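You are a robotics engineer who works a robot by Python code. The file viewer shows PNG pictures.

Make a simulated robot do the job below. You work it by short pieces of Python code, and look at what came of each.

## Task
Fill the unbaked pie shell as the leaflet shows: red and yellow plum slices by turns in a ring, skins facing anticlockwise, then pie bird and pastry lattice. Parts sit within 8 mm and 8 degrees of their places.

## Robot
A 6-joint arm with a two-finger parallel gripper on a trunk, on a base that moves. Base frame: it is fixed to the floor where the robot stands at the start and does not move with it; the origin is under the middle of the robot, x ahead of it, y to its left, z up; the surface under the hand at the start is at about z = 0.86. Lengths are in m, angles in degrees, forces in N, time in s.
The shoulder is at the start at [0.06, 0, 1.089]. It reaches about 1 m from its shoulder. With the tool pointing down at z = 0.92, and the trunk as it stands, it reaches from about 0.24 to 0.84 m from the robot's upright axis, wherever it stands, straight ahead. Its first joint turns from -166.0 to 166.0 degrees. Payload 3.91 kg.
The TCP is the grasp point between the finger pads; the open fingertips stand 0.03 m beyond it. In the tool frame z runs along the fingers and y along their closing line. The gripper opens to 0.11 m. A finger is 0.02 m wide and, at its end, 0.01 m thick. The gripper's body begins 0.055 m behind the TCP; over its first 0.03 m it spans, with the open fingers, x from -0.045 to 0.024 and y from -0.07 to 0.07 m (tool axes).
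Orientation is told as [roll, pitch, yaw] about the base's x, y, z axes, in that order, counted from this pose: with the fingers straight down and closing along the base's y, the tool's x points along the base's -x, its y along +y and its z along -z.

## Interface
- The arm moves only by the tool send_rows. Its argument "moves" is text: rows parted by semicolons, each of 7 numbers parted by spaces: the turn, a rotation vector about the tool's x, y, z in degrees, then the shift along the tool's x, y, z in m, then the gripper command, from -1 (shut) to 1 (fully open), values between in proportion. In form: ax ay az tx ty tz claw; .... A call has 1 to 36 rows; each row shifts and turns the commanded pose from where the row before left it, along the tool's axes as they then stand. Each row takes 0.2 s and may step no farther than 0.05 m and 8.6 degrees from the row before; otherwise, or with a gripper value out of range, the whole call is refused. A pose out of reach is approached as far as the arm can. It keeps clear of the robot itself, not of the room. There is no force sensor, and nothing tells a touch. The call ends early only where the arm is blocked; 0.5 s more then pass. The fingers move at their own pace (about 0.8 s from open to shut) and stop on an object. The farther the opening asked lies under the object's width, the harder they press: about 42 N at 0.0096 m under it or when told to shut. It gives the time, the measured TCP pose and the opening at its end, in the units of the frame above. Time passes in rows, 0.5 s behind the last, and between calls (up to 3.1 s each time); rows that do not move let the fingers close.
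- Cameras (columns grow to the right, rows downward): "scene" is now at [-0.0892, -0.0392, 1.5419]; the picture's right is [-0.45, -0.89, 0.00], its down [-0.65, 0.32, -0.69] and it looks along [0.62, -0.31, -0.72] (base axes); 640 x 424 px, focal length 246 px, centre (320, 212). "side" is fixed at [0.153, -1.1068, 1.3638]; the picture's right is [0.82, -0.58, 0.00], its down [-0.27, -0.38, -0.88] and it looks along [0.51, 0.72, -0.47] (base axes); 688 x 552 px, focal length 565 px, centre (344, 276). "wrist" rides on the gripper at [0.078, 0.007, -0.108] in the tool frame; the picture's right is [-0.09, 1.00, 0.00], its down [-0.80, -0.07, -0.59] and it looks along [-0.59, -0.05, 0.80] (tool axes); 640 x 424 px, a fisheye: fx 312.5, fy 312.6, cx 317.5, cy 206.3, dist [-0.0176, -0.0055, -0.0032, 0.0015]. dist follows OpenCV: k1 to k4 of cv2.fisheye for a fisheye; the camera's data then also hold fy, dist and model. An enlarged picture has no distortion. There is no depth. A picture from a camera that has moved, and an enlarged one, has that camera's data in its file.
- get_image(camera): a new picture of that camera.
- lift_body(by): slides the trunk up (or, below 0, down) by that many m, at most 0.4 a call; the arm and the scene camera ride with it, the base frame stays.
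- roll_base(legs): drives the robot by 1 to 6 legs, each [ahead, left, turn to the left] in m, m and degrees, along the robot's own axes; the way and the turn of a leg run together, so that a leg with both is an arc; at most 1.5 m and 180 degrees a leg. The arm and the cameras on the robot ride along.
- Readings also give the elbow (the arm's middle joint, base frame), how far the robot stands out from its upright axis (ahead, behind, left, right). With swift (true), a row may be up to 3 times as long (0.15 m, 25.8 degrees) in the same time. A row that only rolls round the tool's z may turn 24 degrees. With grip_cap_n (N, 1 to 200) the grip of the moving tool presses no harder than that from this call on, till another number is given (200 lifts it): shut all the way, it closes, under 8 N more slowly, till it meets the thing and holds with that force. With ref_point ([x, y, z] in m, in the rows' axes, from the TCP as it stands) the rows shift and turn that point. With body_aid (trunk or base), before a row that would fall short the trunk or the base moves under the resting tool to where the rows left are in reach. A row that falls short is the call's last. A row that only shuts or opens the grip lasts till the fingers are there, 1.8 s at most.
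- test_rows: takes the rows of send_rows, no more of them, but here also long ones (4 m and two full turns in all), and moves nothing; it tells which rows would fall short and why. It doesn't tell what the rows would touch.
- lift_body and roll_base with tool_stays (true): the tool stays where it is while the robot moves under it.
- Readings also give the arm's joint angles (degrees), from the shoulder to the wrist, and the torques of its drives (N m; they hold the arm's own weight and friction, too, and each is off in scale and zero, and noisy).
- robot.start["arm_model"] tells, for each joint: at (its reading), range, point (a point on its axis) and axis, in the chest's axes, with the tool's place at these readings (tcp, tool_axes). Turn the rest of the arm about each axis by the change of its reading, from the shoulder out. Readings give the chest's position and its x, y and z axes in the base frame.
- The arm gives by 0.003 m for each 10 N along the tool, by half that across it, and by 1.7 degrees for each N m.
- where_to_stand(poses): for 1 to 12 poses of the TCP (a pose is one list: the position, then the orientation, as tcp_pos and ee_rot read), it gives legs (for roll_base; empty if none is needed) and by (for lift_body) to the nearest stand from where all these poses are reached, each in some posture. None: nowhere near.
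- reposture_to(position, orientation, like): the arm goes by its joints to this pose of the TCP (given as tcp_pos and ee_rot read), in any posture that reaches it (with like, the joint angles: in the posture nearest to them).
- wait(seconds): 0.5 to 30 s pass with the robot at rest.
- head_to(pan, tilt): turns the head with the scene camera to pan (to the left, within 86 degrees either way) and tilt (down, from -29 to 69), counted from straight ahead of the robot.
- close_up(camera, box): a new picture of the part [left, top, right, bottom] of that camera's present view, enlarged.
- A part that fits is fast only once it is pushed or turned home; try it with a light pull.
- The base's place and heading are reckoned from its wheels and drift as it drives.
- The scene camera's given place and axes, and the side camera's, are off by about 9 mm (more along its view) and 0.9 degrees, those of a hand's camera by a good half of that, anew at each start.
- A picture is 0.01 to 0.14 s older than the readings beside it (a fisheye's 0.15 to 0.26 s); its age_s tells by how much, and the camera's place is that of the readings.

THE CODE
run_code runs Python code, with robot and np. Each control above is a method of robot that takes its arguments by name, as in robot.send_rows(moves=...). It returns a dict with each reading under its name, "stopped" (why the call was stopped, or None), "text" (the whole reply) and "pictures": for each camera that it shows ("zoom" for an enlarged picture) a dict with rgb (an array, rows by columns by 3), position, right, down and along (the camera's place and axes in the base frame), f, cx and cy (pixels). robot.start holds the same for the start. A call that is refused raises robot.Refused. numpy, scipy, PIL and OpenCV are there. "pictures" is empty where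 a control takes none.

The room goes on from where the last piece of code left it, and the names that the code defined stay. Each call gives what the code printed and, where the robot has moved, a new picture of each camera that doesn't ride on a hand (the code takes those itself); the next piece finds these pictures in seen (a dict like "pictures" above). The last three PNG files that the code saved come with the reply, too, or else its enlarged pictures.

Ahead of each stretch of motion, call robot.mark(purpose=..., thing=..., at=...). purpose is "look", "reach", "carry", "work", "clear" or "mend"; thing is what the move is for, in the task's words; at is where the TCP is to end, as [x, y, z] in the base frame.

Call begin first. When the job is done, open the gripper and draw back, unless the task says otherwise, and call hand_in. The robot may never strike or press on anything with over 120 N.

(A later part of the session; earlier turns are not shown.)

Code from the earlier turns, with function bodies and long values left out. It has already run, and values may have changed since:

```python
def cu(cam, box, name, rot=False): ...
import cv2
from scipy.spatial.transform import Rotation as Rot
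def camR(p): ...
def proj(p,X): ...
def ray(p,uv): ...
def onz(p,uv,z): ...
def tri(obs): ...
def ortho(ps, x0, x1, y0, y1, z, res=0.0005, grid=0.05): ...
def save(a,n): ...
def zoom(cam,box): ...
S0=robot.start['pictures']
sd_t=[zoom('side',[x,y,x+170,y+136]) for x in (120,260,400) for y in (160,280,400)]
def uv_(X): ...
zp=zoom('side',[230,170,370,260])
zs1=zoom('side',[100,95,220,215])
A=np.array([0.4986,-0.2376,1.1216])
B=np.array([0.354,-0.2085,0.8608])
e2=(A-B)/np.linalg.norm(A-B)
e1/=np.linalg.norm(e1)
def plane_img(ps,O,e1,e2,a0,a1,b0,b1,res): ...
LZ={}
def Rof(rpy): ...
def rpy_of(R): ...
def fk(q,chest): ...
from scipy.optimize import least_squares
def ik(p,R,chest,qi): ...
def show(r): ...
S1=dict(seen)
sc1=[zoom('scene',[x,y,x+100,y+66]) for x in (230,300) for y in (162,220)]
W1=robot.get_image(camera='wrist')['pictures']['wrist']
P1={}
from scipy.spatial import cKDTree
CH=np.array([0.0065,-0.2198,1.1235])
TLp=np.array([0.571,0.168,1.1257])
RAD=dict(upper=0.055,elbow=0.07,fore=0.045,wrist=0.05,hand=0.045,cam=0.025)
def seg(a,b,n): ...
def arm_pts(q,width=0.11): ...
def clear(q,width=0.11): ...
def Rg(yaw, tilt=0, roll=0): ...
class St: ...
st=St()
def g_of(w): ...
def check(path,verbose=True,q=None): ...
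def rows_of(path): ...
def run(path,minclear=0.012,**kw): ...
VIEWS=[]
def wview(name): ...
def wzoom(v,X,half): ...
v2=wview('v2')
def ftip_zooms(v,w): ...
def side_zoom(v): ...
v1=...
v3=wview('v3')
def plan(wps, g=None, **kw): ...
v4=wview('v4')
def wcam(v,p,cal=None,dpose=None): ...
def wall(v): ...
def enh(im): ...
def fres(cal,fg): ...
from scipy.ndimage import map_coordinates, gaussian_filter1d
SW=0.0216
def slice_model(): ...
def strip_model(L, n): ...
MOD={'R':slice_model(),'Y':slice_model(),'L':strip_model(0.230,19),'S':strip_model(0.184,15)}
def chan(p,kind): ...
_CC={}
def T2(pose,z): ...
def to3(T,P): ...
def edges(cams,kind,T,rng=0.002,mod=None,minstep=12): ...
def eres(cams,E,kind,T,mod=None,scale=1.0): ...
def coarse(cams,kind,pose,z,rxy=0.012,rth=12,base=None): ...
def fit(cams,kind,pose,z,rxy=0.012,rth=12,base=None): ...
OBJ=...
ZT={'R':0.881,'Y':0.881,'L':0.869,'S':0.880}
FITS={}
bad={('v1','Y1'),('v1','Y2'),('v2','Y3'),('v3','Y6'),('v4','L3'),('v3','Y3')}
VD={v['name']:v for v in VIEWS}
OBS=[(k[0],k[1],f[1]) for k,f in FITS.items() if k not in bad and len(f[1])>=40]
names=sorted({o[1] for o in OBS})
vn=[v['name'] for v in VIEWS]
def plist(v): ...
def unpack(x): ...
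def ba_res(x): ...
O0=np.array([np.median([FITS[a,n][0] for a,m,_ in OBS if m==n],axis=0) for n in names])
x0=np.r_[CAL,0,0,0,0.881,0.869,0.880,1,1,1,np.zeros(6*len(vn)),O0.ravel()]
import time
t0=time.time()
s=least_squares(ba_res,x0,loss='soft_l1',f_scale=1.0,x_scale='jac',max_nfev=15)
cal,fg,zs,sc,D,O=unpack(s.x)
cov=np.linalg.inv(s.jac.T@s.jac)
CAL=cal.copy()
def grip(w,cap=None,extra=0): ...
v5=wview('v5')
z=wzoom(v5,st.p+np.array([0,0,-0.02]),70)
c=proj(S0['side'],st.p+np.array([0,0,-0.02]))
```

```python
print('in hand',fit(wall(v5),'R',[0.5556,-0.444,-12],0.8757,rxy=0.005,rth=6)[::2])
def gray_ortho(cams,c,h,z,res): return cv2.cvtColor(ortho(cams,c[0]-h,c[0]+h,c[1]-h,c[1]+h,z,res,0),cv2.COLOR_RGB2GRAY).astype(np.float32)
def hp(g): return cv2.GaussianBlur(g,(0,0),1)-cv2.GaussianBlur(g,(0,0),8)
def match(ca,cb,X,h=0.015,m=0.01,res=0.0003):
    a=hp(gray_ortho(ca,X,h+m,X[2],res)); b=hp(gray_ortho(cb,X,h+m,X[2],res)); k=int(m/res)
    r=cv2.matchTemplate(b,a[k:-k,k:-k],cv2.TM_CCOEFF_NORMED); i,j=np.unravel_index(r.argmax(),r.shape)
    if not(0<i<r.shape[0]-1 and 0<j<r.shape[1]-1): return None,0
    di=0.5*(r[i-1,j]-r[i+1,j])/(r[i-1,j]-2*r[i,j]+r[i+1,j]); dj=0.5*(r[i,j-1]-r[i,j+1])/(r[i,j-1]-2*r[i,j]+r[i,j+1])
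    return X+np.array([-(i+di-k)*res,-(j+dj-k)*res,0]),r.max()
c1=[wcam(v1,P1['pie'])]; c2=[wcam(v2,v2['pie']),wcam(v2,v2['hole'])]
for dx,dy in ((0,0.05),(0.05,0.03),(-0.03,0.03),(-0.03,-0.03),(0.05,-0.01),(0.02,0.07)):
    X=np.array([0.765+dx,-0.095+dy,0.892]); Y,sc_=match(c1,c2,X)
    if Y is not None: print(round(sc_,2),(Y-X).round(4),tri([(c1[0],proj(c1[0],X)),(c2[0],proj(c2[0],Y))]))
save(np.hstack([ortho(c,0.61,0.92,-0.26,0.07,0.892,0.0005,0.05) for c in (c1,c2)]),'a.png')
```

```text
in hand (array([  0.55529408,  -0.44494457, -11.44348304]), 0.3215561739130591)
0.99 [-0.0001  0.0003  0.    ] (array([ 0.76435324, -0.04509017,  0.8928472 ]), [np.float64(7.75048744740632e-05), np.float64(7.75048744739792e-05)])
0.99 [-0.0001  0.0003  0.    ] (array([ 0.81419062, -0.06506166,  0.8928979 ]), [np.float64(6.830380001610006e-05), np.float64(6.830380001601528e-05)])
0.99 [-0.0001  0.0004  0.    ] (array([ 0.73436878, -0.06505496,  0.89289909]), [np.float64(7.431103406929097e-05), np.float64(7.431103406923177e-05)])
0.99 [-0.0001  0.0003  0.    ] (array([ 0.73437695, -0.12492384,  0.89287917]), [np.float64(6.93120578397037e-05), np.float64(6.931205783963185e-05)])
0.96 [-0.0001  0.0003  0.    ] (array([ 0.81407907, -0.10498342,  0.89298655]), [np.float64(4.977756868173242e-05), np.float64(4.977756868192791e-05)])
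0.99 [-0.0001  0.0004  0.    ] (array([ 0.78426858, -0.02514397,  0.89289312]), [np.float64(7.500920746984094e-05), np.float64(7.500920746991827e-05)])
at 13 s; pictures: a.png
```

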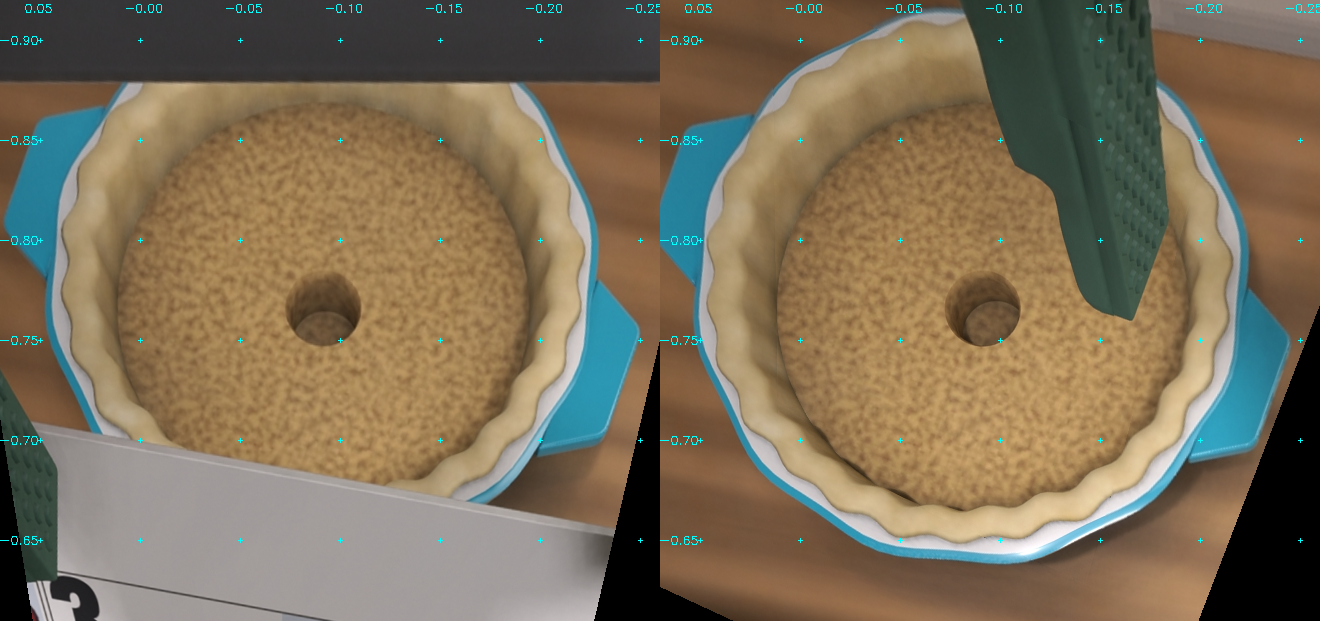

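```python
ZF=0.8929
row1=np.hstack([ortho(c,0.665,0.765,-0.26,-0.19,0.910,0.0002,0.02) for c in (c1,c2)]+[ortho(c2,0.74,0.84,-0.125,-0.055,ZF,0.0002,0.02)[:501]])
row2=np.hstack([ortho(c,0.765,0.865,0.0,0.07,0.910,0.0002,0.02) for c in (c1,c2)]+[ortho(c1,0.74,0.84,-0.125,-0.055,ZF,0.0002,0.02)[:501]]) if False else None
ims=[ortho(c,0.665,0.765,-0.26,-0.19,0.910,0.0002,0.02) for c in (c1,c2)]+[ortho(c2,0.715,0.815,-0.125,-0.055,ZF,0.0002,0.02)]+[ortho(c,0.765,0.865,0.0,0.07,0.910,0.0002,0.02) for c in (c1,c2)]+[ortho(c1,0.715,0.815,-0.125,-0.055,ZF,0.0002,0.02)]
ims=[i[:500,:350] for i in ims]
save(np.vstack([np.hstack(ims[:3]),np.hstack(ims[3:])]),'a.png')
# leaflet top view, straightened by the strip ends
ab=plane_img([LZ['above']],B,e1,e2,-0.125,0.02,0.0,0.125,0.00015)
src=np.float32([[288.5,310],[766,316],[291,428],[770,434],[462.5,137],[582.5,138.5],[474.5,607],[596.5,610]])
dst=np.float32([[-115,29],[115,29],[-115,-29],[115,-29],[-29,115],[29,115],[-29,-115],[29,-115]])*[4,-4]+600
Hh,_=cv2.findHomography(src,dst.astype(np.float32)); print(cv2.perspectiveTransform(src[None],Hh)[0]-dst)
top=cv2.warpPerspective(ab,Hh,(1200,1200),flags=cv2.INTER_CUBIC)
for i in range(-140,141,10):
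    cv2.line(top,(600+4*i,0),(600+4*i,12),(255,0,0),1); cv2.line(top,(0,600+4*i),(12,600+4*i),(255,0,0),1)
save(top,'b.png')
```

```text
[[ 0.00317383  0.87295532]
 [-0.32470703  0.63833618]
 [-0.16870117 -0.3270874 ]
 [-0.1829834  -0.76678467]
 [ 0.12353516 -0.25991821]
 [ 0.2109375  -0.27119446]
 [-0.46060181 -1.27880859]
 [ 0.79919434  1.39257812]]
at 13 s; pictures: a.png, b.png
```

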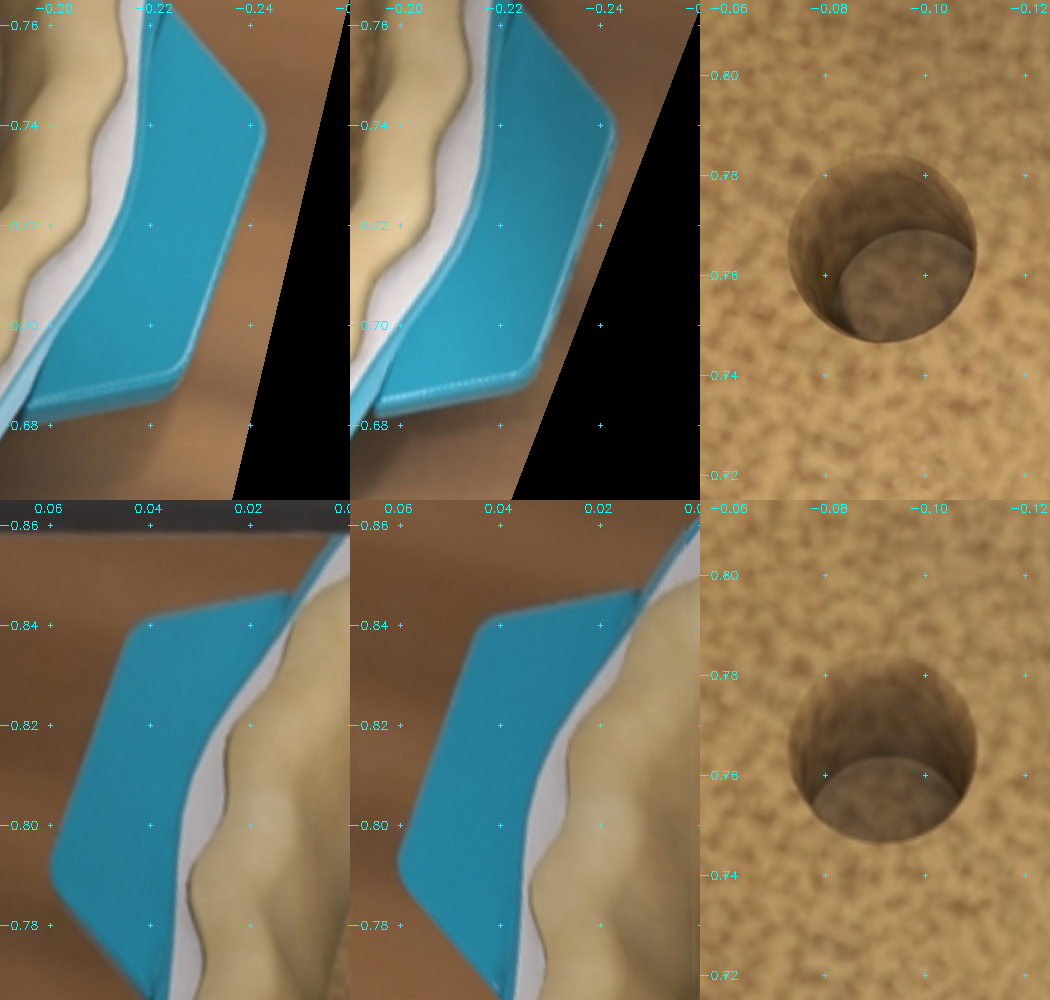

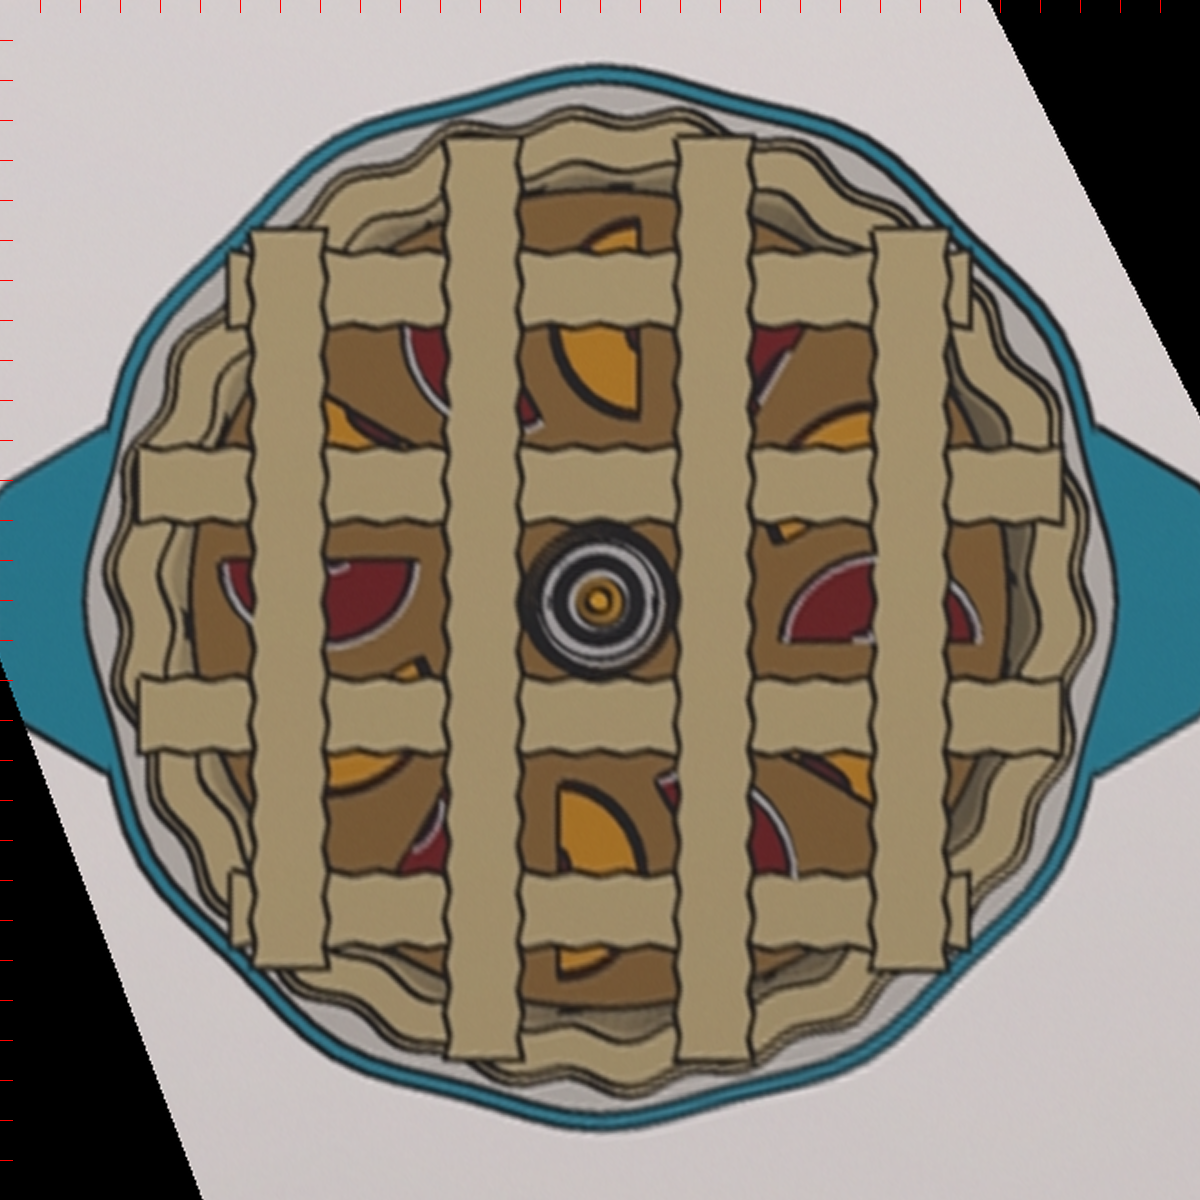

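```python
PC=np.array([0.7655,-0.0914]); HA=70.6
SCAL=np.zeros(6)
def fcam(p,cal):
    o=dict(p); R=Rot.from_rotvec(cal[3:]).as_matrix(); o['position']=p['position']+cal[:3]
    for k in ('right','down','along'): o[k]=R@p[k]
    return o
def calib_fixed(pics,extra=lambda cal:[]):
    obs=[]
    for n,o in OBJ.items():
        if n in('S4','Y3'): continue
        pose,E,err,sc_=fit(pics,n[0],o,ZT[n[0]],rxy=0.018,rth=0)
        if len(E)>40 and err<0.45: obs.append((n,E))
    f=lambda cal: np.concatenate([eres([fcam(p,cal) for p in pics],E,n[0],T2(OBJ[n],ZT[n[0]]),scale=1.007)/0.001 for n,E in obs]+[cal[:3]/0.01,cal[3:]/0.015,extra(cal)])
    s=least_squares(f,np.zeros(6),loss='soft_l1',x_scale=1e-3); print(len(obs),(s.x[:3]*1000).round(1),np.degrees(s.x[3:]).round(2),np.median(np.abs(s.fun)).round(2),s.fun[-6:].round(1)); return s.x
def ex(cal):
    g=fcam(P1['side_grip'],cal); pp=v1['p']+v1['d'][:3]
    return np.r_[(proj(g,pp+v1['R']@np.array([0,0.0557,0.03]))-[296,427])/1.5,(proj(g,pp+v1['R']@np.array([0,-0.065,0.03]))-[449,497])/1.5,(proj(fcam(zp,cal),np.r_[PC,ZF])-[350,280])/0.7]
SCAL=calib_fixed(sd_t,ex)
HCAL=calib_fixed(sc1)
def side(p): return fcam(p,SCAL)
zl=side(zs1)
im=v4['arm']['rgb'].copy(); c=side(v4['arm']); q4,_=ik(v4['p'],v4['R'],CH,st.q)
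for n,X,r_ in arm_pts(q4,0.044):
    for x in X[::3] if n in('fore','upper') else X:
        uv=proj(c,x); cv2.circle(im,tuple(int(a) for a in uv),max(2,int(r_*c['f']/((x-c['position'])@c['along']))),(0,255,255),1)
for x in (A,TLp): cv2.drawMarker(im,tuple(int(a) for a in proj(c,x)),(255,0,0),0,10)
save(im,'a.png')
print('A',tri([(fcam(S0['scene'],HCAL),(291,159.5)),(side(v3['arm']),(308,420)),(wcam(v1,W1),(130,174))]))
print('TL',tri([(side(v3['arm']),(178,291)),(wcam(v1,W1),(610,213))]))
save(zoom('side',[130,130,260,320])['rgb'],'b.png')
```

```text
18 [ 7.   4.  -0.5] [ 0.08  0.38 -0.31] 0.19 [-0.3 -2.3 -0.1 -0.8  0.2 -2. ]
18 [-1.6  6.3  2.5] [-0.62 -0.03 -0.52] 0.25 [-0.2  0.6  0.2 -0.7 -0.  -0.6]
A (array([ 0.50525802, -0.24326768,  1.12170859]), [np.float64(0.001875325404915742), np.float64(0.0011371022177810298), np.float64(0.0013192841199099238)])
TL (array([0.58047294, 0.17377813, 1.12152885]), [np.float64(0.00013963476949516287), np.float64(0.00013963476949480463)])
at 13 s; pictures: a.png, b.png
```

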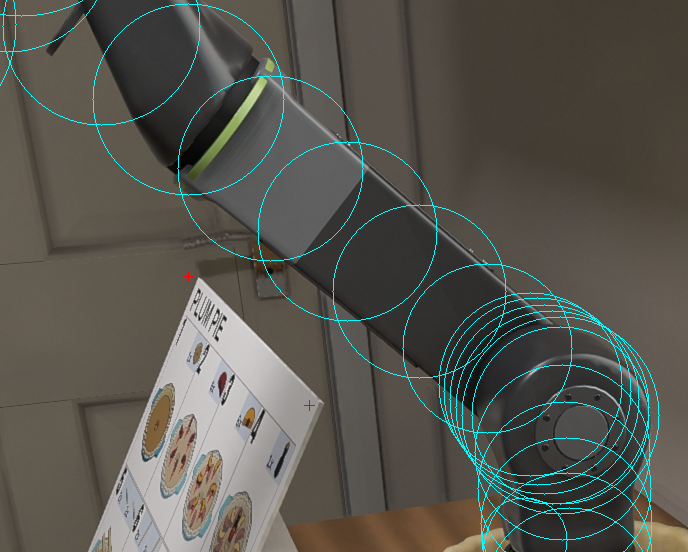

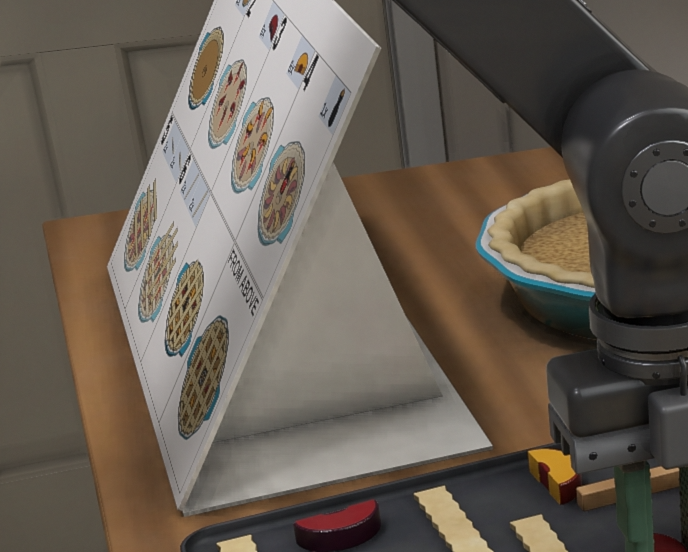

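```python
zb=side(zoom('side',[130,130,260,320]))
A=np.array([0.5053,-0.2433,1.122]); TLp=np.array([0.5805,0.1738,1.122]); Lv=TLp-A
B_=onz(zb,(183,513),0.862); Bk=onz(zb,(491,446),0.863); print(B_,Bk)
pts=[]
for s_ in np.linspace(0,1,86):
    for t in np.linspace(0,1,60):
        pts.append(A+(B_-A)*t+Lv*s_)
        if 0.1<s_<0.9: pts.append(A+(Bk-A)*t+Lv*s_)
LEAF=cKDTree(np.array(pts))
RAD.update(fore=0.04,wrist=0.045,hand=0.042,upper=0.05,elbow=0.06)
def ring(phi): 
    a=np.radians(phi); return PC+0.0705*np.array([np.cos(a),np.sin(a)])+0.0007*np.array([-np.sin(a),np.cos(a)])
def tipR(xy,ztip,a):
    R=Rg(*(list(a)+[0,0])[:3]); return np.r_[xy,ztip]-R@np.array([0,0,0.03]),R
def cl(xy,ztip,a,w=0.03):
    p,R=tipR(xy,ztip,a); qi=st.q.copy(); qi[6]=-a[0]; q,e=ik(p,R,CH,qi); c=clear(q,w); return '%s %.3f q4=%.0f q7=%.0f e=%.3f'%(c[1],c[0],q[3],q[6],e)
for k in range(12):
    phi=(HA+30*k+90)%180-90; ph=(HA+30*k)%360
    print(round(ph),[cl(ring(ph),ZF+0.003,(phi,t)) for t in (0,12)])
for n,ts in (('R1',(0,15,25)),('Y1',(0,-15,-25)),('Y2',(0,)),('R2',(0,))):
    o=OBJ[n]; yaw=(o[2]+180)%180-90
    if n=='Y1': yaw=o[2]-90
    print(n,yaw,[cl(o[:2],0.866,(yaw,t),0.04) for t in ts])
h=np.array([np.cos(np.radians(HA-90)),np.sin(np.radians(HA-90))])
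print([cl(PC+h*d,0.92,(-109.4,)) for d in (0.078,0.029,-0.029,-0.078)])
```

```text
[ 0.35857668 -0.21612188  0.862     ] [ 0.54354626 -0.25168262  0.863     ]
71 ['fore 0.026 q4=27 q7=-50 e=0.000', 'fore 0.046 q4=35 q7=-58 e=0.000']
101 ['fore 0.037 q4=39 q7=101 e=0.000', 'fore 0.017 q4=39 q7=109 e=0.000']
131 ['fore 0.039 q4=50 q7=70 e=0.000', 'fore 0.009 q4=57 q7=82 e=0.000']
161 ['fore 0.039 q4=57 q7=39 e=0.000', 'fore 0.004 q4=68 q7=49 e=0.000']
191 ['fore 0.045 q4=59 q7=6 e=0.000', 'cam 0.019 q4=71 q7=7 e=0.000']
221 ['fore 0.054 q4=57 q7=-28 e=0.000', 'fore 0.051 q4=65 q7=-35 e=0.000']
251 ['fore 0.060 q4=49 q7=-60 e=0.000', 'fore 0.070 q4=53 q7=-70 e=0.000']
281 ['fore 0.055 q4=39 q7=89 e=0.000', 'fore 0.041 q4=41 q7=98 e=0.000']
311 ['fore 0.035 q4=26 q7=60 e=0.000', 'fore 0.038 q4=38 q7=68 e=0.000']
341 ['fore 0.007 q4=15 q7=32 e=0.000', 'fore 0.036 q4=35 q7=37 e=0.000']
11 ['fore -0.008 q4=9 q7=5 e=0.000', 'fore 0.037 q4=33 q7=5 e=0.000']
41 ['fore 0.005 q4=15 q7=-23 e=0.000', 'fore 0.041 q4=33 q7=-26 e=0.000']
R1 -3.78900013627819 ['wrist 0.013 q4=112 q7=1 e=0.000', 'body 0.017 q4=120 q7=-9 e=0.000', 'body 0.017 q4=127 q7=-0 e=0.000']
Y1 -95.41775653737272 ['fore -0.007 q4=89 q7=91 e=0.000', 'fore 0.047 q4=83 q7=68 e=0.000', 'fore 0.083 q4=80 q7=58 e=0.000']
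Y2 -61.13309796411011 ['fore 0.059 q4=56 q7=56 e=0.000']
R2 -66.54743567588105 ['wrist 0.065 q4=109 q7=49 e=0.000']
['fore 0.010 q4=10 q7=122 e=0.000', 'fore 0.055 q4=31 q7=124 e=0.000', 'fore 0.064 q4=47 q7=126 e=0.000', 'fore 0.053 q4=58 q7=129 e=0.000']
at 13 s; pictures: 129_zoom.png
```

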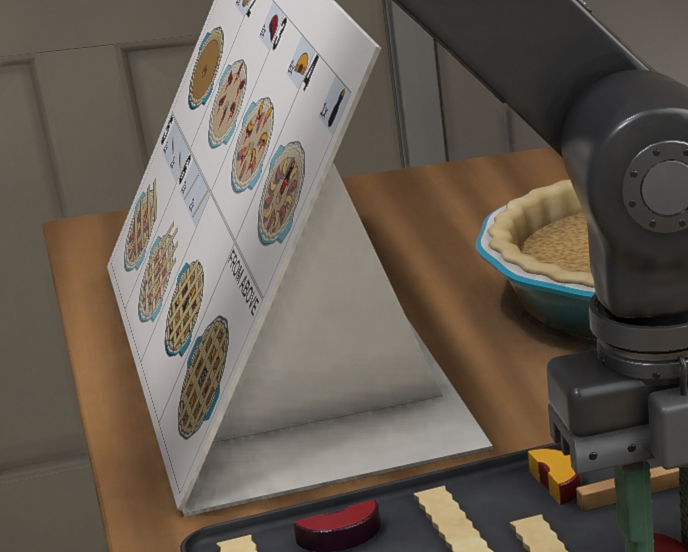

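```python
def szoom(X,h=57):
    c=proj(side(S0['side']),X); return side(zoom('side',[c[0]-h,c[1]-h*0.8,c[0]+h,c[1]+h*0.8]))
zy=szoom(np.r_[OBJ['Y6'][:2],0.87]+[0,0.04,0],57); save(zy['rgb'],'c.png')
GR={'R4':dict(p=st.p.copy(),a=st.a.copy())}
T=ring(310.6)
robot.mark(purpose='carry',thing='red plum slice',at=[*T.round(4),0.926])
run(plan([([0.5556,-0.443,0.93],(-102,)),([0.60,-0.41,0.975],(-92,)),([0.73,-0.26,0.995],(-64,)),([T[0]-0.004,T[1]-0.005,0.975],(-49.4,))]))
v6=wview('v6'); z=wzoom(v6,st.p+np.array([0,0,-0.02]),70); wzoom(v6,np.r_[PC,ZF],120); save(v6['full']['rgb'],'a.png')
v6['side']=szoom(np.r_[PC,0.92],70); save(v6['side']['rgb'],'b.png')
```

```text
rows 13 clear (0.067, 'fore', array([  0.808,  -0.149,   0.975, -49.4  ])) ikerr 0.0 q4min 27.1 q5 -0.0 -0.0 q6min 44.0 q7 60.0 84.0
t 16.5 stopped None cmd [ 0.8079 -0.1495  0.975 ] [-49.4   0.    0. ] dp mm [-1.8 -1.2 -1.3] dr [0.08 0.07 0.1 ] w 0.0215 tq [0.68, -34.46, -1.87, -9.14, -0.92, -0.03, -0.05] chest [0.0078, -0.2189, 1.1233]
at 16 s; pictures: scene, side, c.png, a.png, b.png
```

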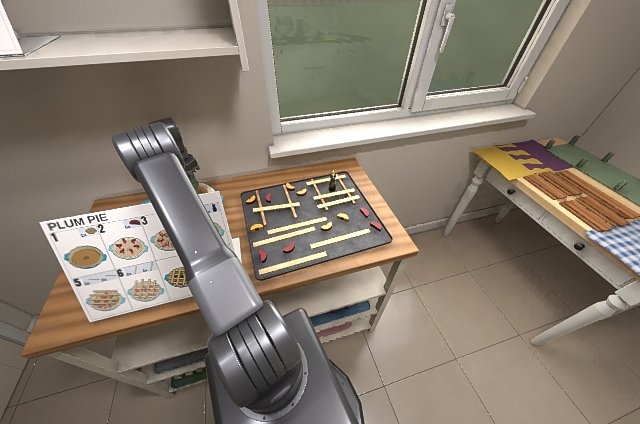

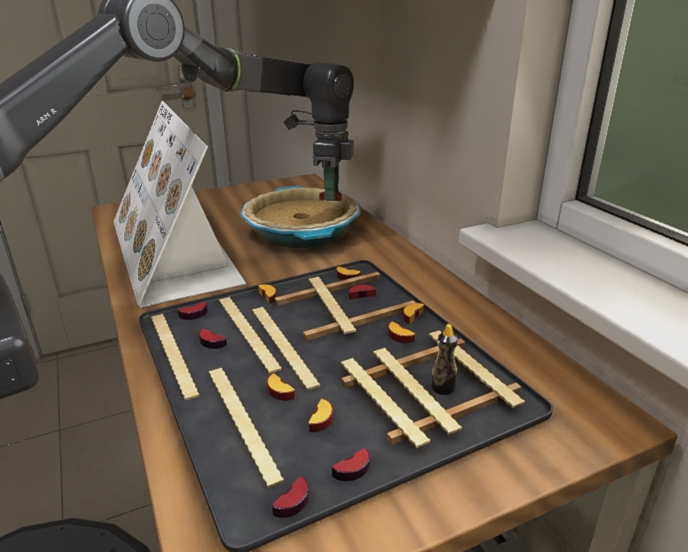

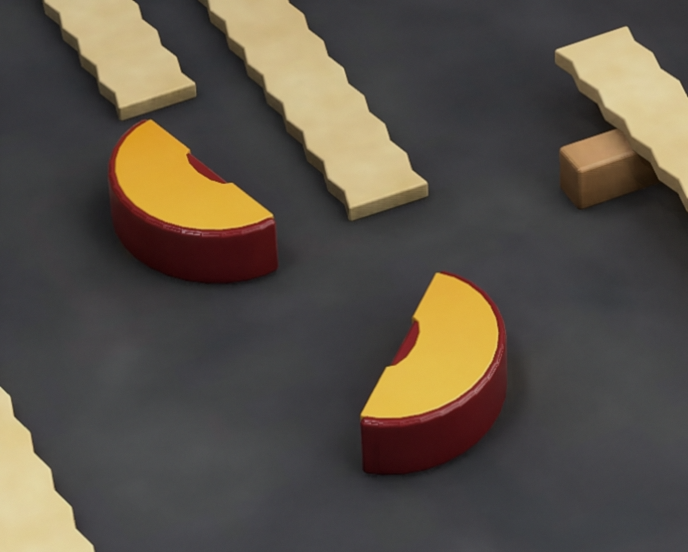

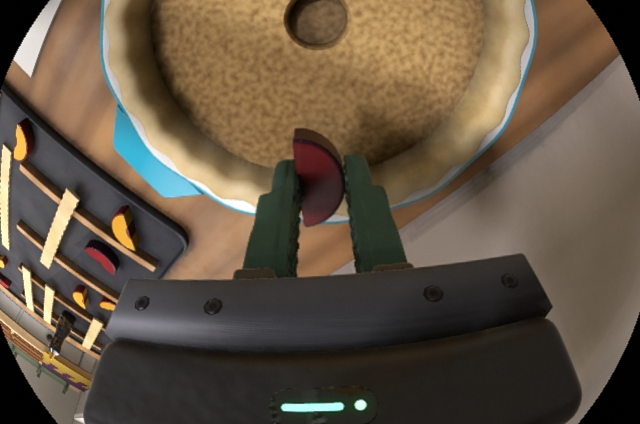

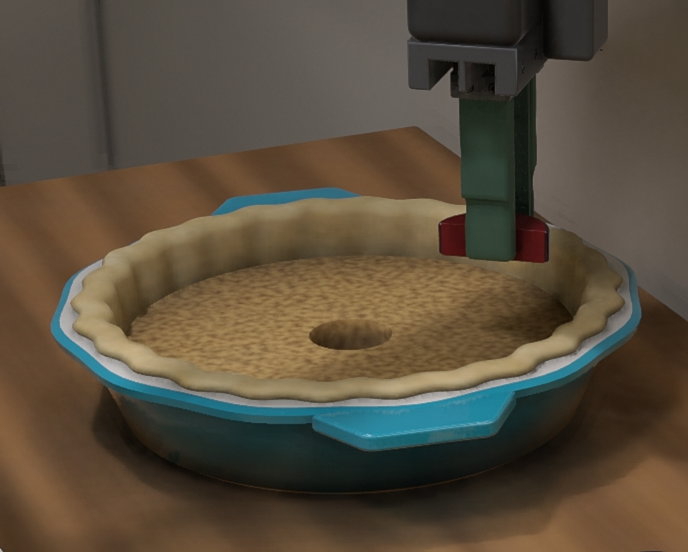

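```python
def zof(c,top,bot,z):
    X=onz(c,top,z); d=ray(c,bot); o=c['position']; t=((X-o)[:2]@d[:2])/(d[:2]@d[:2]); return z-(o+d*t)[2]
print('slice h',zof(zy,(363,417),(364,473),0.877),zof(zy,(274,217),(277,271),0.877),'strip t',zof(zy,(350,208),(350.5,221),0.867),zof(zy,(427,183),(428,195.5),0.867),'rail',zof(zy,(578,169),(579,208),0.876))
RES=0.0003; HH=0.105
def pie_ortho(cams): return ortho(cams,PC[0]-HH,PC[0]+HH,PC[1]-HH,PC[1]+HH,ZF,RES,0)
def nhp(im):
    g=np.log(cv2.cvtColor(im,cv2.COLOR_RGB2GRAY).astype(np.float32)+3); return cv2.GaussianBlur(g,(0,0),1.5)-cv2.GaussianBlur(g,(0,0),8)
ra=pie_ortho(c2); rb=pie_ortho(c1)
gm=cv2.dilate((ra[...,1].astype(int)>ra[...,0]).astype(np.uint8),np.ones((35,35)))>0
REF=nhp(ra); REF[gm]=nhp(rb)[gm]
def pie_d(v,m=0.007,verbose=True,sig=0.002):
    d=np.zeros(6)
    for it in range(2):
        cams=[wcam(v,p,None,d) for p in plist(v)]; I=nhp(pie_ortho(cams)); k=int((m if it==0 else 0.002)/RES); h=22; X=[];Y=[]
        for i in range(h+k,REF.shape[0]-h-k-1,22):
            for j in range(h+k,REF.shape[1]-h-k-1,22):
                x=np.array([PC[0]+HH-i*RES,PC[1]+HH-j*RES,ZF]); rr=np.linalg.norm(x[:2]-PC)
                if rr>0.094 or rr<0.026: continue
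                r=cv2.matchTemplate(I[i-h-k:i+h+k,j-h-k:j+h+k],REF[i-h:i+h,j-h:j+h],cv2.TM_CCOEFF_NORMED); a,b=np.unravel_index(r.argmax(),r.shape)
                if r.max()<0.8 or not(0<a<2*k and 0<b<2*k): continue
                da=0.5*(r[a-1,b]-r[a+1,b])/(r[a-1,b]-2*r[a,b]+r[a+1,b]); db=0.5*(r[a,b-1]-r[a,b+1])/(r[a,b-1]-2*r[a,b]+r[a,b+1])
                X.append(x); Y.append(x-[(a+da-k)*RES,(b+db-k)*RES,0])
        if len(X)<6: print('too few',len(X)); return None
        X=np.array(X); uv=proj(cams[0],np.array(Y))
        s=least_squares(lambda d: np.r_[((onz(wcam(v,v['full'],None,d),uv,ZF)-X)[:,:2]/0.0003).ravel(),d[:3]/0.004,d[3:]/sig],d,loss='soft_l1',x_scale=1e-3); d=s.x
    if verbose: print('pie_d n',len(X),'mm',(d[:3]*1000).round(2),'deg',np.degrees(d[3:]).round(2),'res',(np.median(np.abs(s.fun))*0.3).round(2))
    v['d']=d; return d
pie_d(v6,sig=0.0005); pie_d(v6,sig=0.004)
def inhand(v,kind,pose,zt,tilt_R=None):
    # fit in the commanded frame, level plane
    cams=[wcam(v,p,None,np.zeros(6)) for p in plist(v)]
    return fit(cams,kind,pose,zt,rxy=0.005,rth=6)
for dz in (-0.021,-0.0195,-0.018,-0.016,-0.014):
    f=inhand(v6,'R',[*st.p[:2],40.6],st.p[2]+dz); print(dz,((f[0][:2]-st.p[:2])*1000).round(1),f[0][2].round(1),len(f[1]),round(f[2],2))
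c=v6['side']; pp=v6['p']+v6['d'][:3]
print(proj(c,pp+v6['R']@np.array([[0.01,-0.0207,0.03],[-0.01,-0.0207,0.03],[0.024,-0.0107,0.0195],[0.024,-0.0107,0.0335],[-0.024,-0.0107,0.0195],[-0.024,-0.0107,0.0335]]).T[:,0]))
print(proj(c,pp+np.array([[0.01,-0.0207,0.03],[-0.01,-0.0207,0.03],[0.024,-0.0107,0.0195],[0.024,-0.0107,0.0335],[-0.024,-0.0107,0.0195],[-0.024,-0.0107,0.0335]])@v6['R'].T).round(1))
save(szoom(pp+[0,0,-0.02],30)['rgb'],'a.png')
```

```text
slice h 0.015158698166322426 0.0152552156584852 strip t 0.0037274860311559133 0.0036127572034012623 rail 0.01112930933259626
pie_d n 295 mm [ 1.51 -0.47 -2.05] deg [ 0.   -0.   -0.13] res 0.03
pie_d n 295 mm [ 1.54 -0.51 -2.08] deg [ 0.03  0.02 -0.14] res 0.03
-0.021 [ 2.5 -2.7] 33.6 40 0.25
-0.0195 [ 1.6 -1.5] 33.9 43 0.38
-0.018 [0.1 0.1] 38.3 47 0.35
-0.016 [-1.2  1.5] 40.6 47 0.25
-0.014 [-2.   2.2] 39.3 48 0.19
[466.96850169 258.16877227]
[[467.  258.2]
 [511.7 261.8]
 [441.5 225. ]
 [442.3 255.4]
 [548.7 233.3]
 [548.9 264. ]]
at 16 s; pictures: a.png
```

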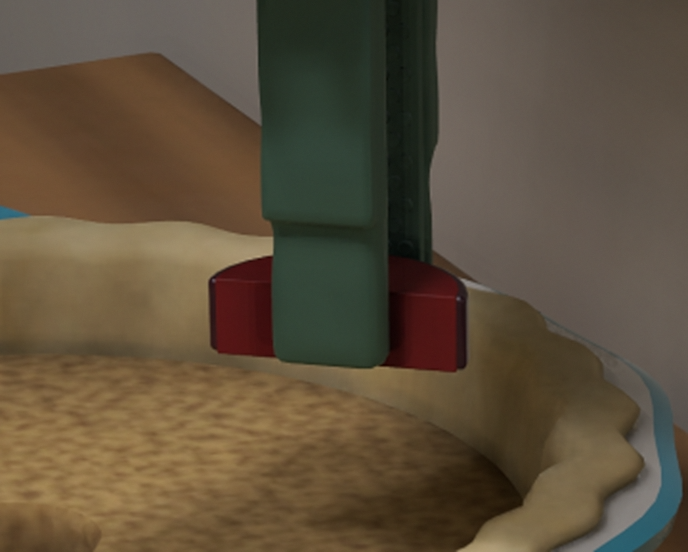

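```python
ZTRAY=0.8628
print('bird tip',tri([(fcam(S1['scene'],HCAL),(332.7,169.5)),(side(S0['side']),(448.5,324))]))
BIRD=dict(xy=np.array([0.622,-0.678]),top=0.975)
def clear(q,width=0.11):
    out=[]
    for n,X,r in arm_pts(q,width):
        out.append((float(LEAF.query(X)[0].min()-r),n))
        if BIRD and n in('body','fing','cam','hand'):
            dxy=np.maximum(np.linalg.norm(X[:,:2]-BIRD['xy'],axis=1)-0.016,0); out.append((float(np.hypot(dxy,np.maximum(X[:,2]-BIRD['top'],0)).min()-r),'bird-'+n))
    return min(out)
def at(xy,zc,a,k=0.026):
    return np.r_[xy,zc]-Rg(*(list(a)+[0,0])[:3])@np.array([0,0,k])
def A3(a): return np.array((list(a)+[0,0])[:3],float)
def transit(pg,ag,g=None,up=0.04,zmin=0.985,want=0.03,vias=None):
    # rise, cross on a smooth curve, and come down onto pg
    ag=A3(ag); p0=st.p; best=None
    for bx,bz in ((0,0),(0.03,0.0),(0.03,0.025),(0.06,0.025),(0.06,0.05),(0.09,0.05),(0.09,0.08)):
        d=pg-p0; L=np.linalg.norm(d[:2]); nrm=np.array([-d[1],d[0],0])/L; nrm*=np.sign(nrm[0])
        w=[(p0+[0,0,up],st.a)]
        for f,kb in ((0.2,0.7),(0.5,1),(0.82,0.6)):
            m=p0+d*f+nrm*bx*kb; m[2]=max(zmin+bz*kb-(0.008 if f!=0.5 else 0),min(p0[2]+up,pg[2])); w.append((m,st.a+(ag-st.a)*{0.2:0.2,0.5:0.55,0.82:0.88}[f]))
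        w.append((pg,ag)); P=plan(w,g=g)
        if g is not None: P[P[:,2].cumsum()*0+np.arange(len(P))<np.argmax(P[:,2]>p0[2]+0.022)+1,6]=st.g
        c,e,_=check(P,False)
        if e<0.001 and (best is None or c[0]>best[0]+0.002): best=(c[0],P)
        if best and best[0]>=want: break
    return best[1]
def look_slice(n,name=None,w=None):
    v=wview(name or 'pre_'+n); wzoom(v,np.r_[OBJ[n][:2],0.875],70); cams=wall(v)
    pose,E,err,sc_=fit(cams,n[0],OBJ[n],ZT[n[0]],rxy=0.006,rth=4.5)
    print(n,'seen',(pose*[1000,1000,1]).round(1),'vs map',((pose-OBJ[n])*[1000,1000,1]).round(1),len(E),round(err,2))
    v['pose']=pose; return v
def overlay(v,poses,fingers=None,z=0.877,h=0.05,res=0.00016,cams=None):
    c=poses[0][1][:2]; im=ortho(cams or wall(v),c[0]-h,c[0]+h,c[1]-h,c[1]+h,z,res,0)
    px=lambda X: np.c_[(c[1]+h-X[:,1])/res,(c[0]+h-X[:,0])/res].round().astype(np.int32)
    for kind,pose in poses:
        for u in px(to3(T2(pose,z),MOD[kind][0])): cv2.circle(im,tuple(int(a) for a in u),1,(0,255,0),-1)
    if fingers:
        pose,w=fingers
        for s_ in(-1,1): cv2.polylines(im,[px(to3(T2(pose,z),np.array([[s_*w/2,-.01],[s_*w/2,.01],[s_*(w/2+.01),.01],[s_*(w/2+.01),-.01]])))],True,(0,255,255),1)
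    return im
d=v6['d']; tgt=np.r_[T-d[:2],0.9278]
run(plan([(tgt+[0,0,0.02],(-49.3,)),(tgt,(-49.3,))],vmax=0.022))
robot.mark(purpose='clear',thing='red plum slice',at=list(tgt+[0,0,0.04]))
grip(0.029)
PLACED={'R4':310.6}
n='R3'; a=(OBJ[n][2]-90,12); pg=at(OBJ[n][:2],ZTRAY+0.0085,a)
robot.mark(purpose='reach',thing='red plum slice',at=list(pg.round(4)))
run(transit(pg+[0,0,0.04],a,g=g_of(0.034)))
v=look_slice(n); save(overlay(v,[('R',v['pose'])],(v['pose'],0.034)),'a.png'); save(szoom(np.r_[PC,0.9],60)['rgb'],'b.png')
```

```text
bird tip (array([ 0.62644611, -0.68181284,  0.96876302]), [np.float64(0.00231103677496644), np.float64(0.002311036774966526)])
rows 4 clear (0.037, 'fore', array([  0.81 ,  -0.144,   0.928, -49.3  ])) ikerr 0.0 q4min 26.5 q5 -0.0 -0.0 q6min 76.0 q7 60.0 60.0
t 17.5 stopped None cmd [ 0.8104 -0.144   0.9278] [-49.3   0.    0. ] dp mm [-3.7 -0.9 -1.1] dr [ 0.14 -0.01 -0.  ] w 0.0215 tq [0.35, -34.94, -0.95, -9.51, -1.01, -0.08, -0.02] chest [0.008, -0.2189, 1.1232]
grip t 18.3 None w 0.0296 dp [-2.7 -2.5 -1.4] tq [0.53, -34.35, -1.95, -9.32, -0.99, 0.08, 0.02]
rows 10 clear (0.051, 'fore', array([  0.81 ,  -0.144,   0.951, -49.3  ])) ikerr 0.0 q4min 26.4 q5 -5.0 -0.0 q6min 41.0 q7 14.0 60.0
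t 20.9 stopped None cmd [ 0.685  -0.4091  0.9367] [-21.9  12.    0. ] dp mm [-3.7 -0.5  1.8] dr [ 0.05 -0.13 -0.09] w 0.0345 tq [0.4, -28.37, -1.45, -7.36, -0.94, -0.03, 0.07] chest [0.0089, -0.2197, 1.1249]
R3 seen [ 690.  -412.    68.5] vs map [-0.  -0.8  0.4] 60 0.29
at 21 s; pictures: scene, side, a.png, b.png
```

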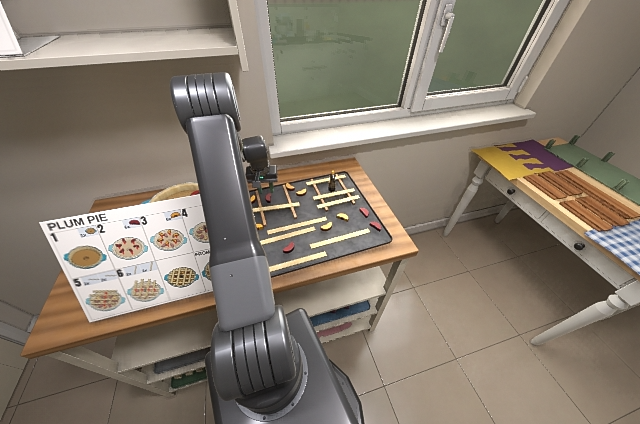

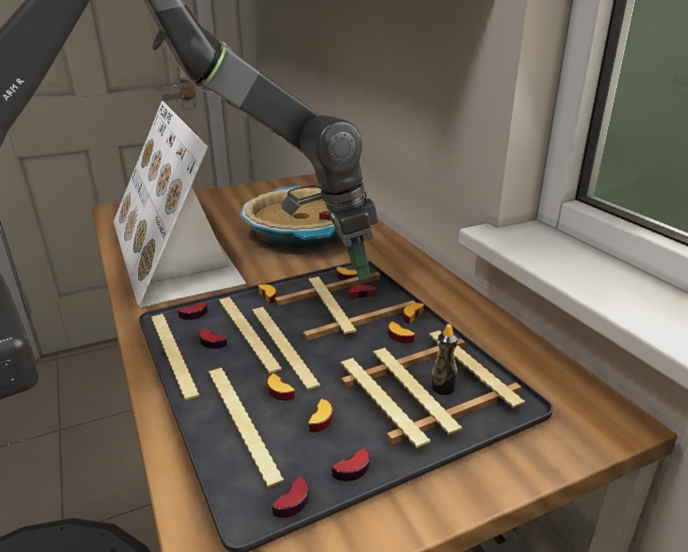

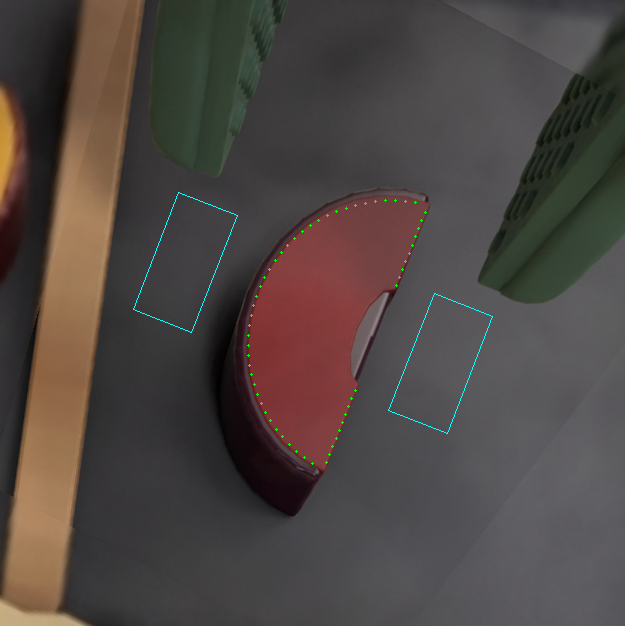

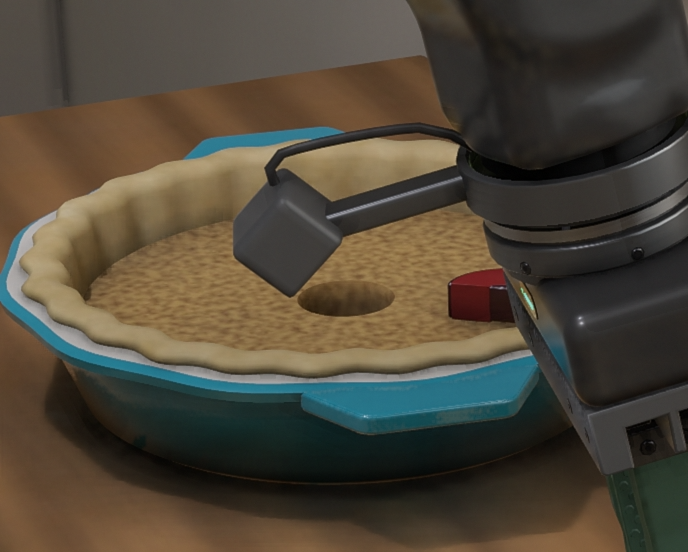

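```python
BIRD=dict(xy=np.array([0.626,-0.682]),top=0.972)
for k in 'RY': MOD[k]=(slice_model()[0]*1.02,slice_model()[1])
HOLD={}
def grasp_slice(n,v,a,dz=0.0):
    pose=v['pose']; a=A3(a); a[0]+=((pose[2]-90-a[0])+90)%180-90
    zc=0.0085 if abs(a[1])>1 else 0.0065
    pg=at(pose[:2],ZTRAY+zc-0.001+dz,a)
    run(plan([(pg+[0,0,0.018],a),(pg,a)],vmax=0.022))
    r=grip(None,cap=10)
    HOLD.clear(); HOLD.update(n=n,zc=zc,a=a.copy(),dyaw=a[0]-pose[2])
    assert 0.018<r['gripper_width']<0.025,'bad grasp'
def carry_slice(phi,hover=0.042,**kw):
    a=HOLD['a'].copy(); y=phi+90+HOLD['dyaw']; a[0]=y+360*np.round((a[0]-y)/360); HOLD['ap']=a; HOLD['phi']=phi
    pp=at(ring(phi),ZF+HOLD['zc']+0.001,a)
    robot.mark(purpose='carry',thing=('red' if HOLD['n'][0]=='R' else 'yellow')+' plum slice',at=list(pp.round(4)))
    run(transit(pp+[0,0,hover],a,**kw))
    v=wview('pl_'+HOLD['n']); v['hand']=wzoom(v,st.p+Rg(*st.a)@np.array([0,0,0.02]),70); wzoom(v,np.r_[(PC+ring(phi))/2,ZF],125)
    pie_d(v)
    c=st.p+Rg(*st.a)@np.array([0,0,0.026]); zt=c[2]-HOLD['zc']+0.015
    cams=[wcam(v,v['hand'],None,np.zeros(6))]
    pose,E,err,sc_=fit(cams,HOLD['n'][0],[c[0],c[1],phi+90],zt,rxy=0.004,rth=3)
    off=(pose[:2]-c[:2]); ph=np.radians(phi)
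    print('in hand: radial %.1f tang %.1f ang %.1f'%(off@[np.cos(ph),np.sin(ph)]*1000,off@[-np.sin(ph),np.cos(ph)]*1000,pose[2]-phi-90),len(E),round(err,2))
    v['off']=off; v['ih']=overlay(v,[(HOLD['n'][0],pose)],z=zt,h=0.035,res=0.00014,cams=cams)
    for m,f in PLACED.items():
        pose,E,err,sc_=fit(wall(v),m[0],[*ring(f),f+90],ZF+0.015,rxy=0.005,rth=6)
        o=pose[:2]-ring(f); ph=np.radians(f)
        if len(E)>30 and err<0.4: print('  ',m,'radial %.1f tang %.1f ang %.1f'%(o@[np.cos(ph),np.sin(ph)]*1000,o@[-np.sin(ph),np.cos(ph)]*1000,pose[2]-f-90),len(E),round(err,2))
    save(v['full']['rgb'],'a.png'); save(v['ih'],'b.png'); save(szoom(c-[0,0,0.015],45)['rgb'],'c.png')
    return v
grasp_slice('R3',v,a)
v=carry_slice(10.6)
```

```text
rows 3 clear (0.062, 'fore', array([  0.685,  -0.41 ,   0.896, -21.527])) ikerr 0.0 q4min 68.1 q5 -4.0 -4.0 q6min 38.0 q7 14.0 14.0
t 21.8 stopped None cmd [ 0.685  -0.41    0.8957] [-21.5  12.    0. ] dp mm [-2.9 -1.5  0.8] dr [ 0.22  0.02 -0.03] w 0.0345 tq [0.79, -29.82, -1.64, -6.73, -0.79, -0.29, -0.01] chest [0.009, -0.2198, 1.1249]
grip t 23.2 None w 0.0214 dp [-2.7 -1.9  0.3] tq [0.37, -28.07, -1.03, -6.85, -0.88, -0.18, 0.02]
rows 12 clear (0.064, 'fore', array([ 0.829, -0.079,  0.97 , 10.6  ])) ikerr 0.0 q4min 31.9 q5 -4.0 -1.0 q6min 40.0 q7 5.0 14.0
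t 26.6 stopped None cmd [ 0.8294 -0.0787  0.9698] [10.6 12.   0. ] dp mm [-4.3  0.3  1.2] dr [-0.07  0.39 -0.2 ] w 0.0214 tq [0.36, -33.63, -2.05, -9.58, -0.95, -0.2, 0.04] chest [0.0089, -0.2187, 1.1247]
pie_d n 253 mm [-1.41  0.81  0.28] deg [-0.    0.28 -0.24] res 0.03
in hand: radial 2.9 tang 0.1 ang -6.1 46 0.37
   R4 radial -1.5 tang -1.8 ang -0.1 60 0.16
at 27 s; pictures: scene, side, a.png, b.png, c.png
```

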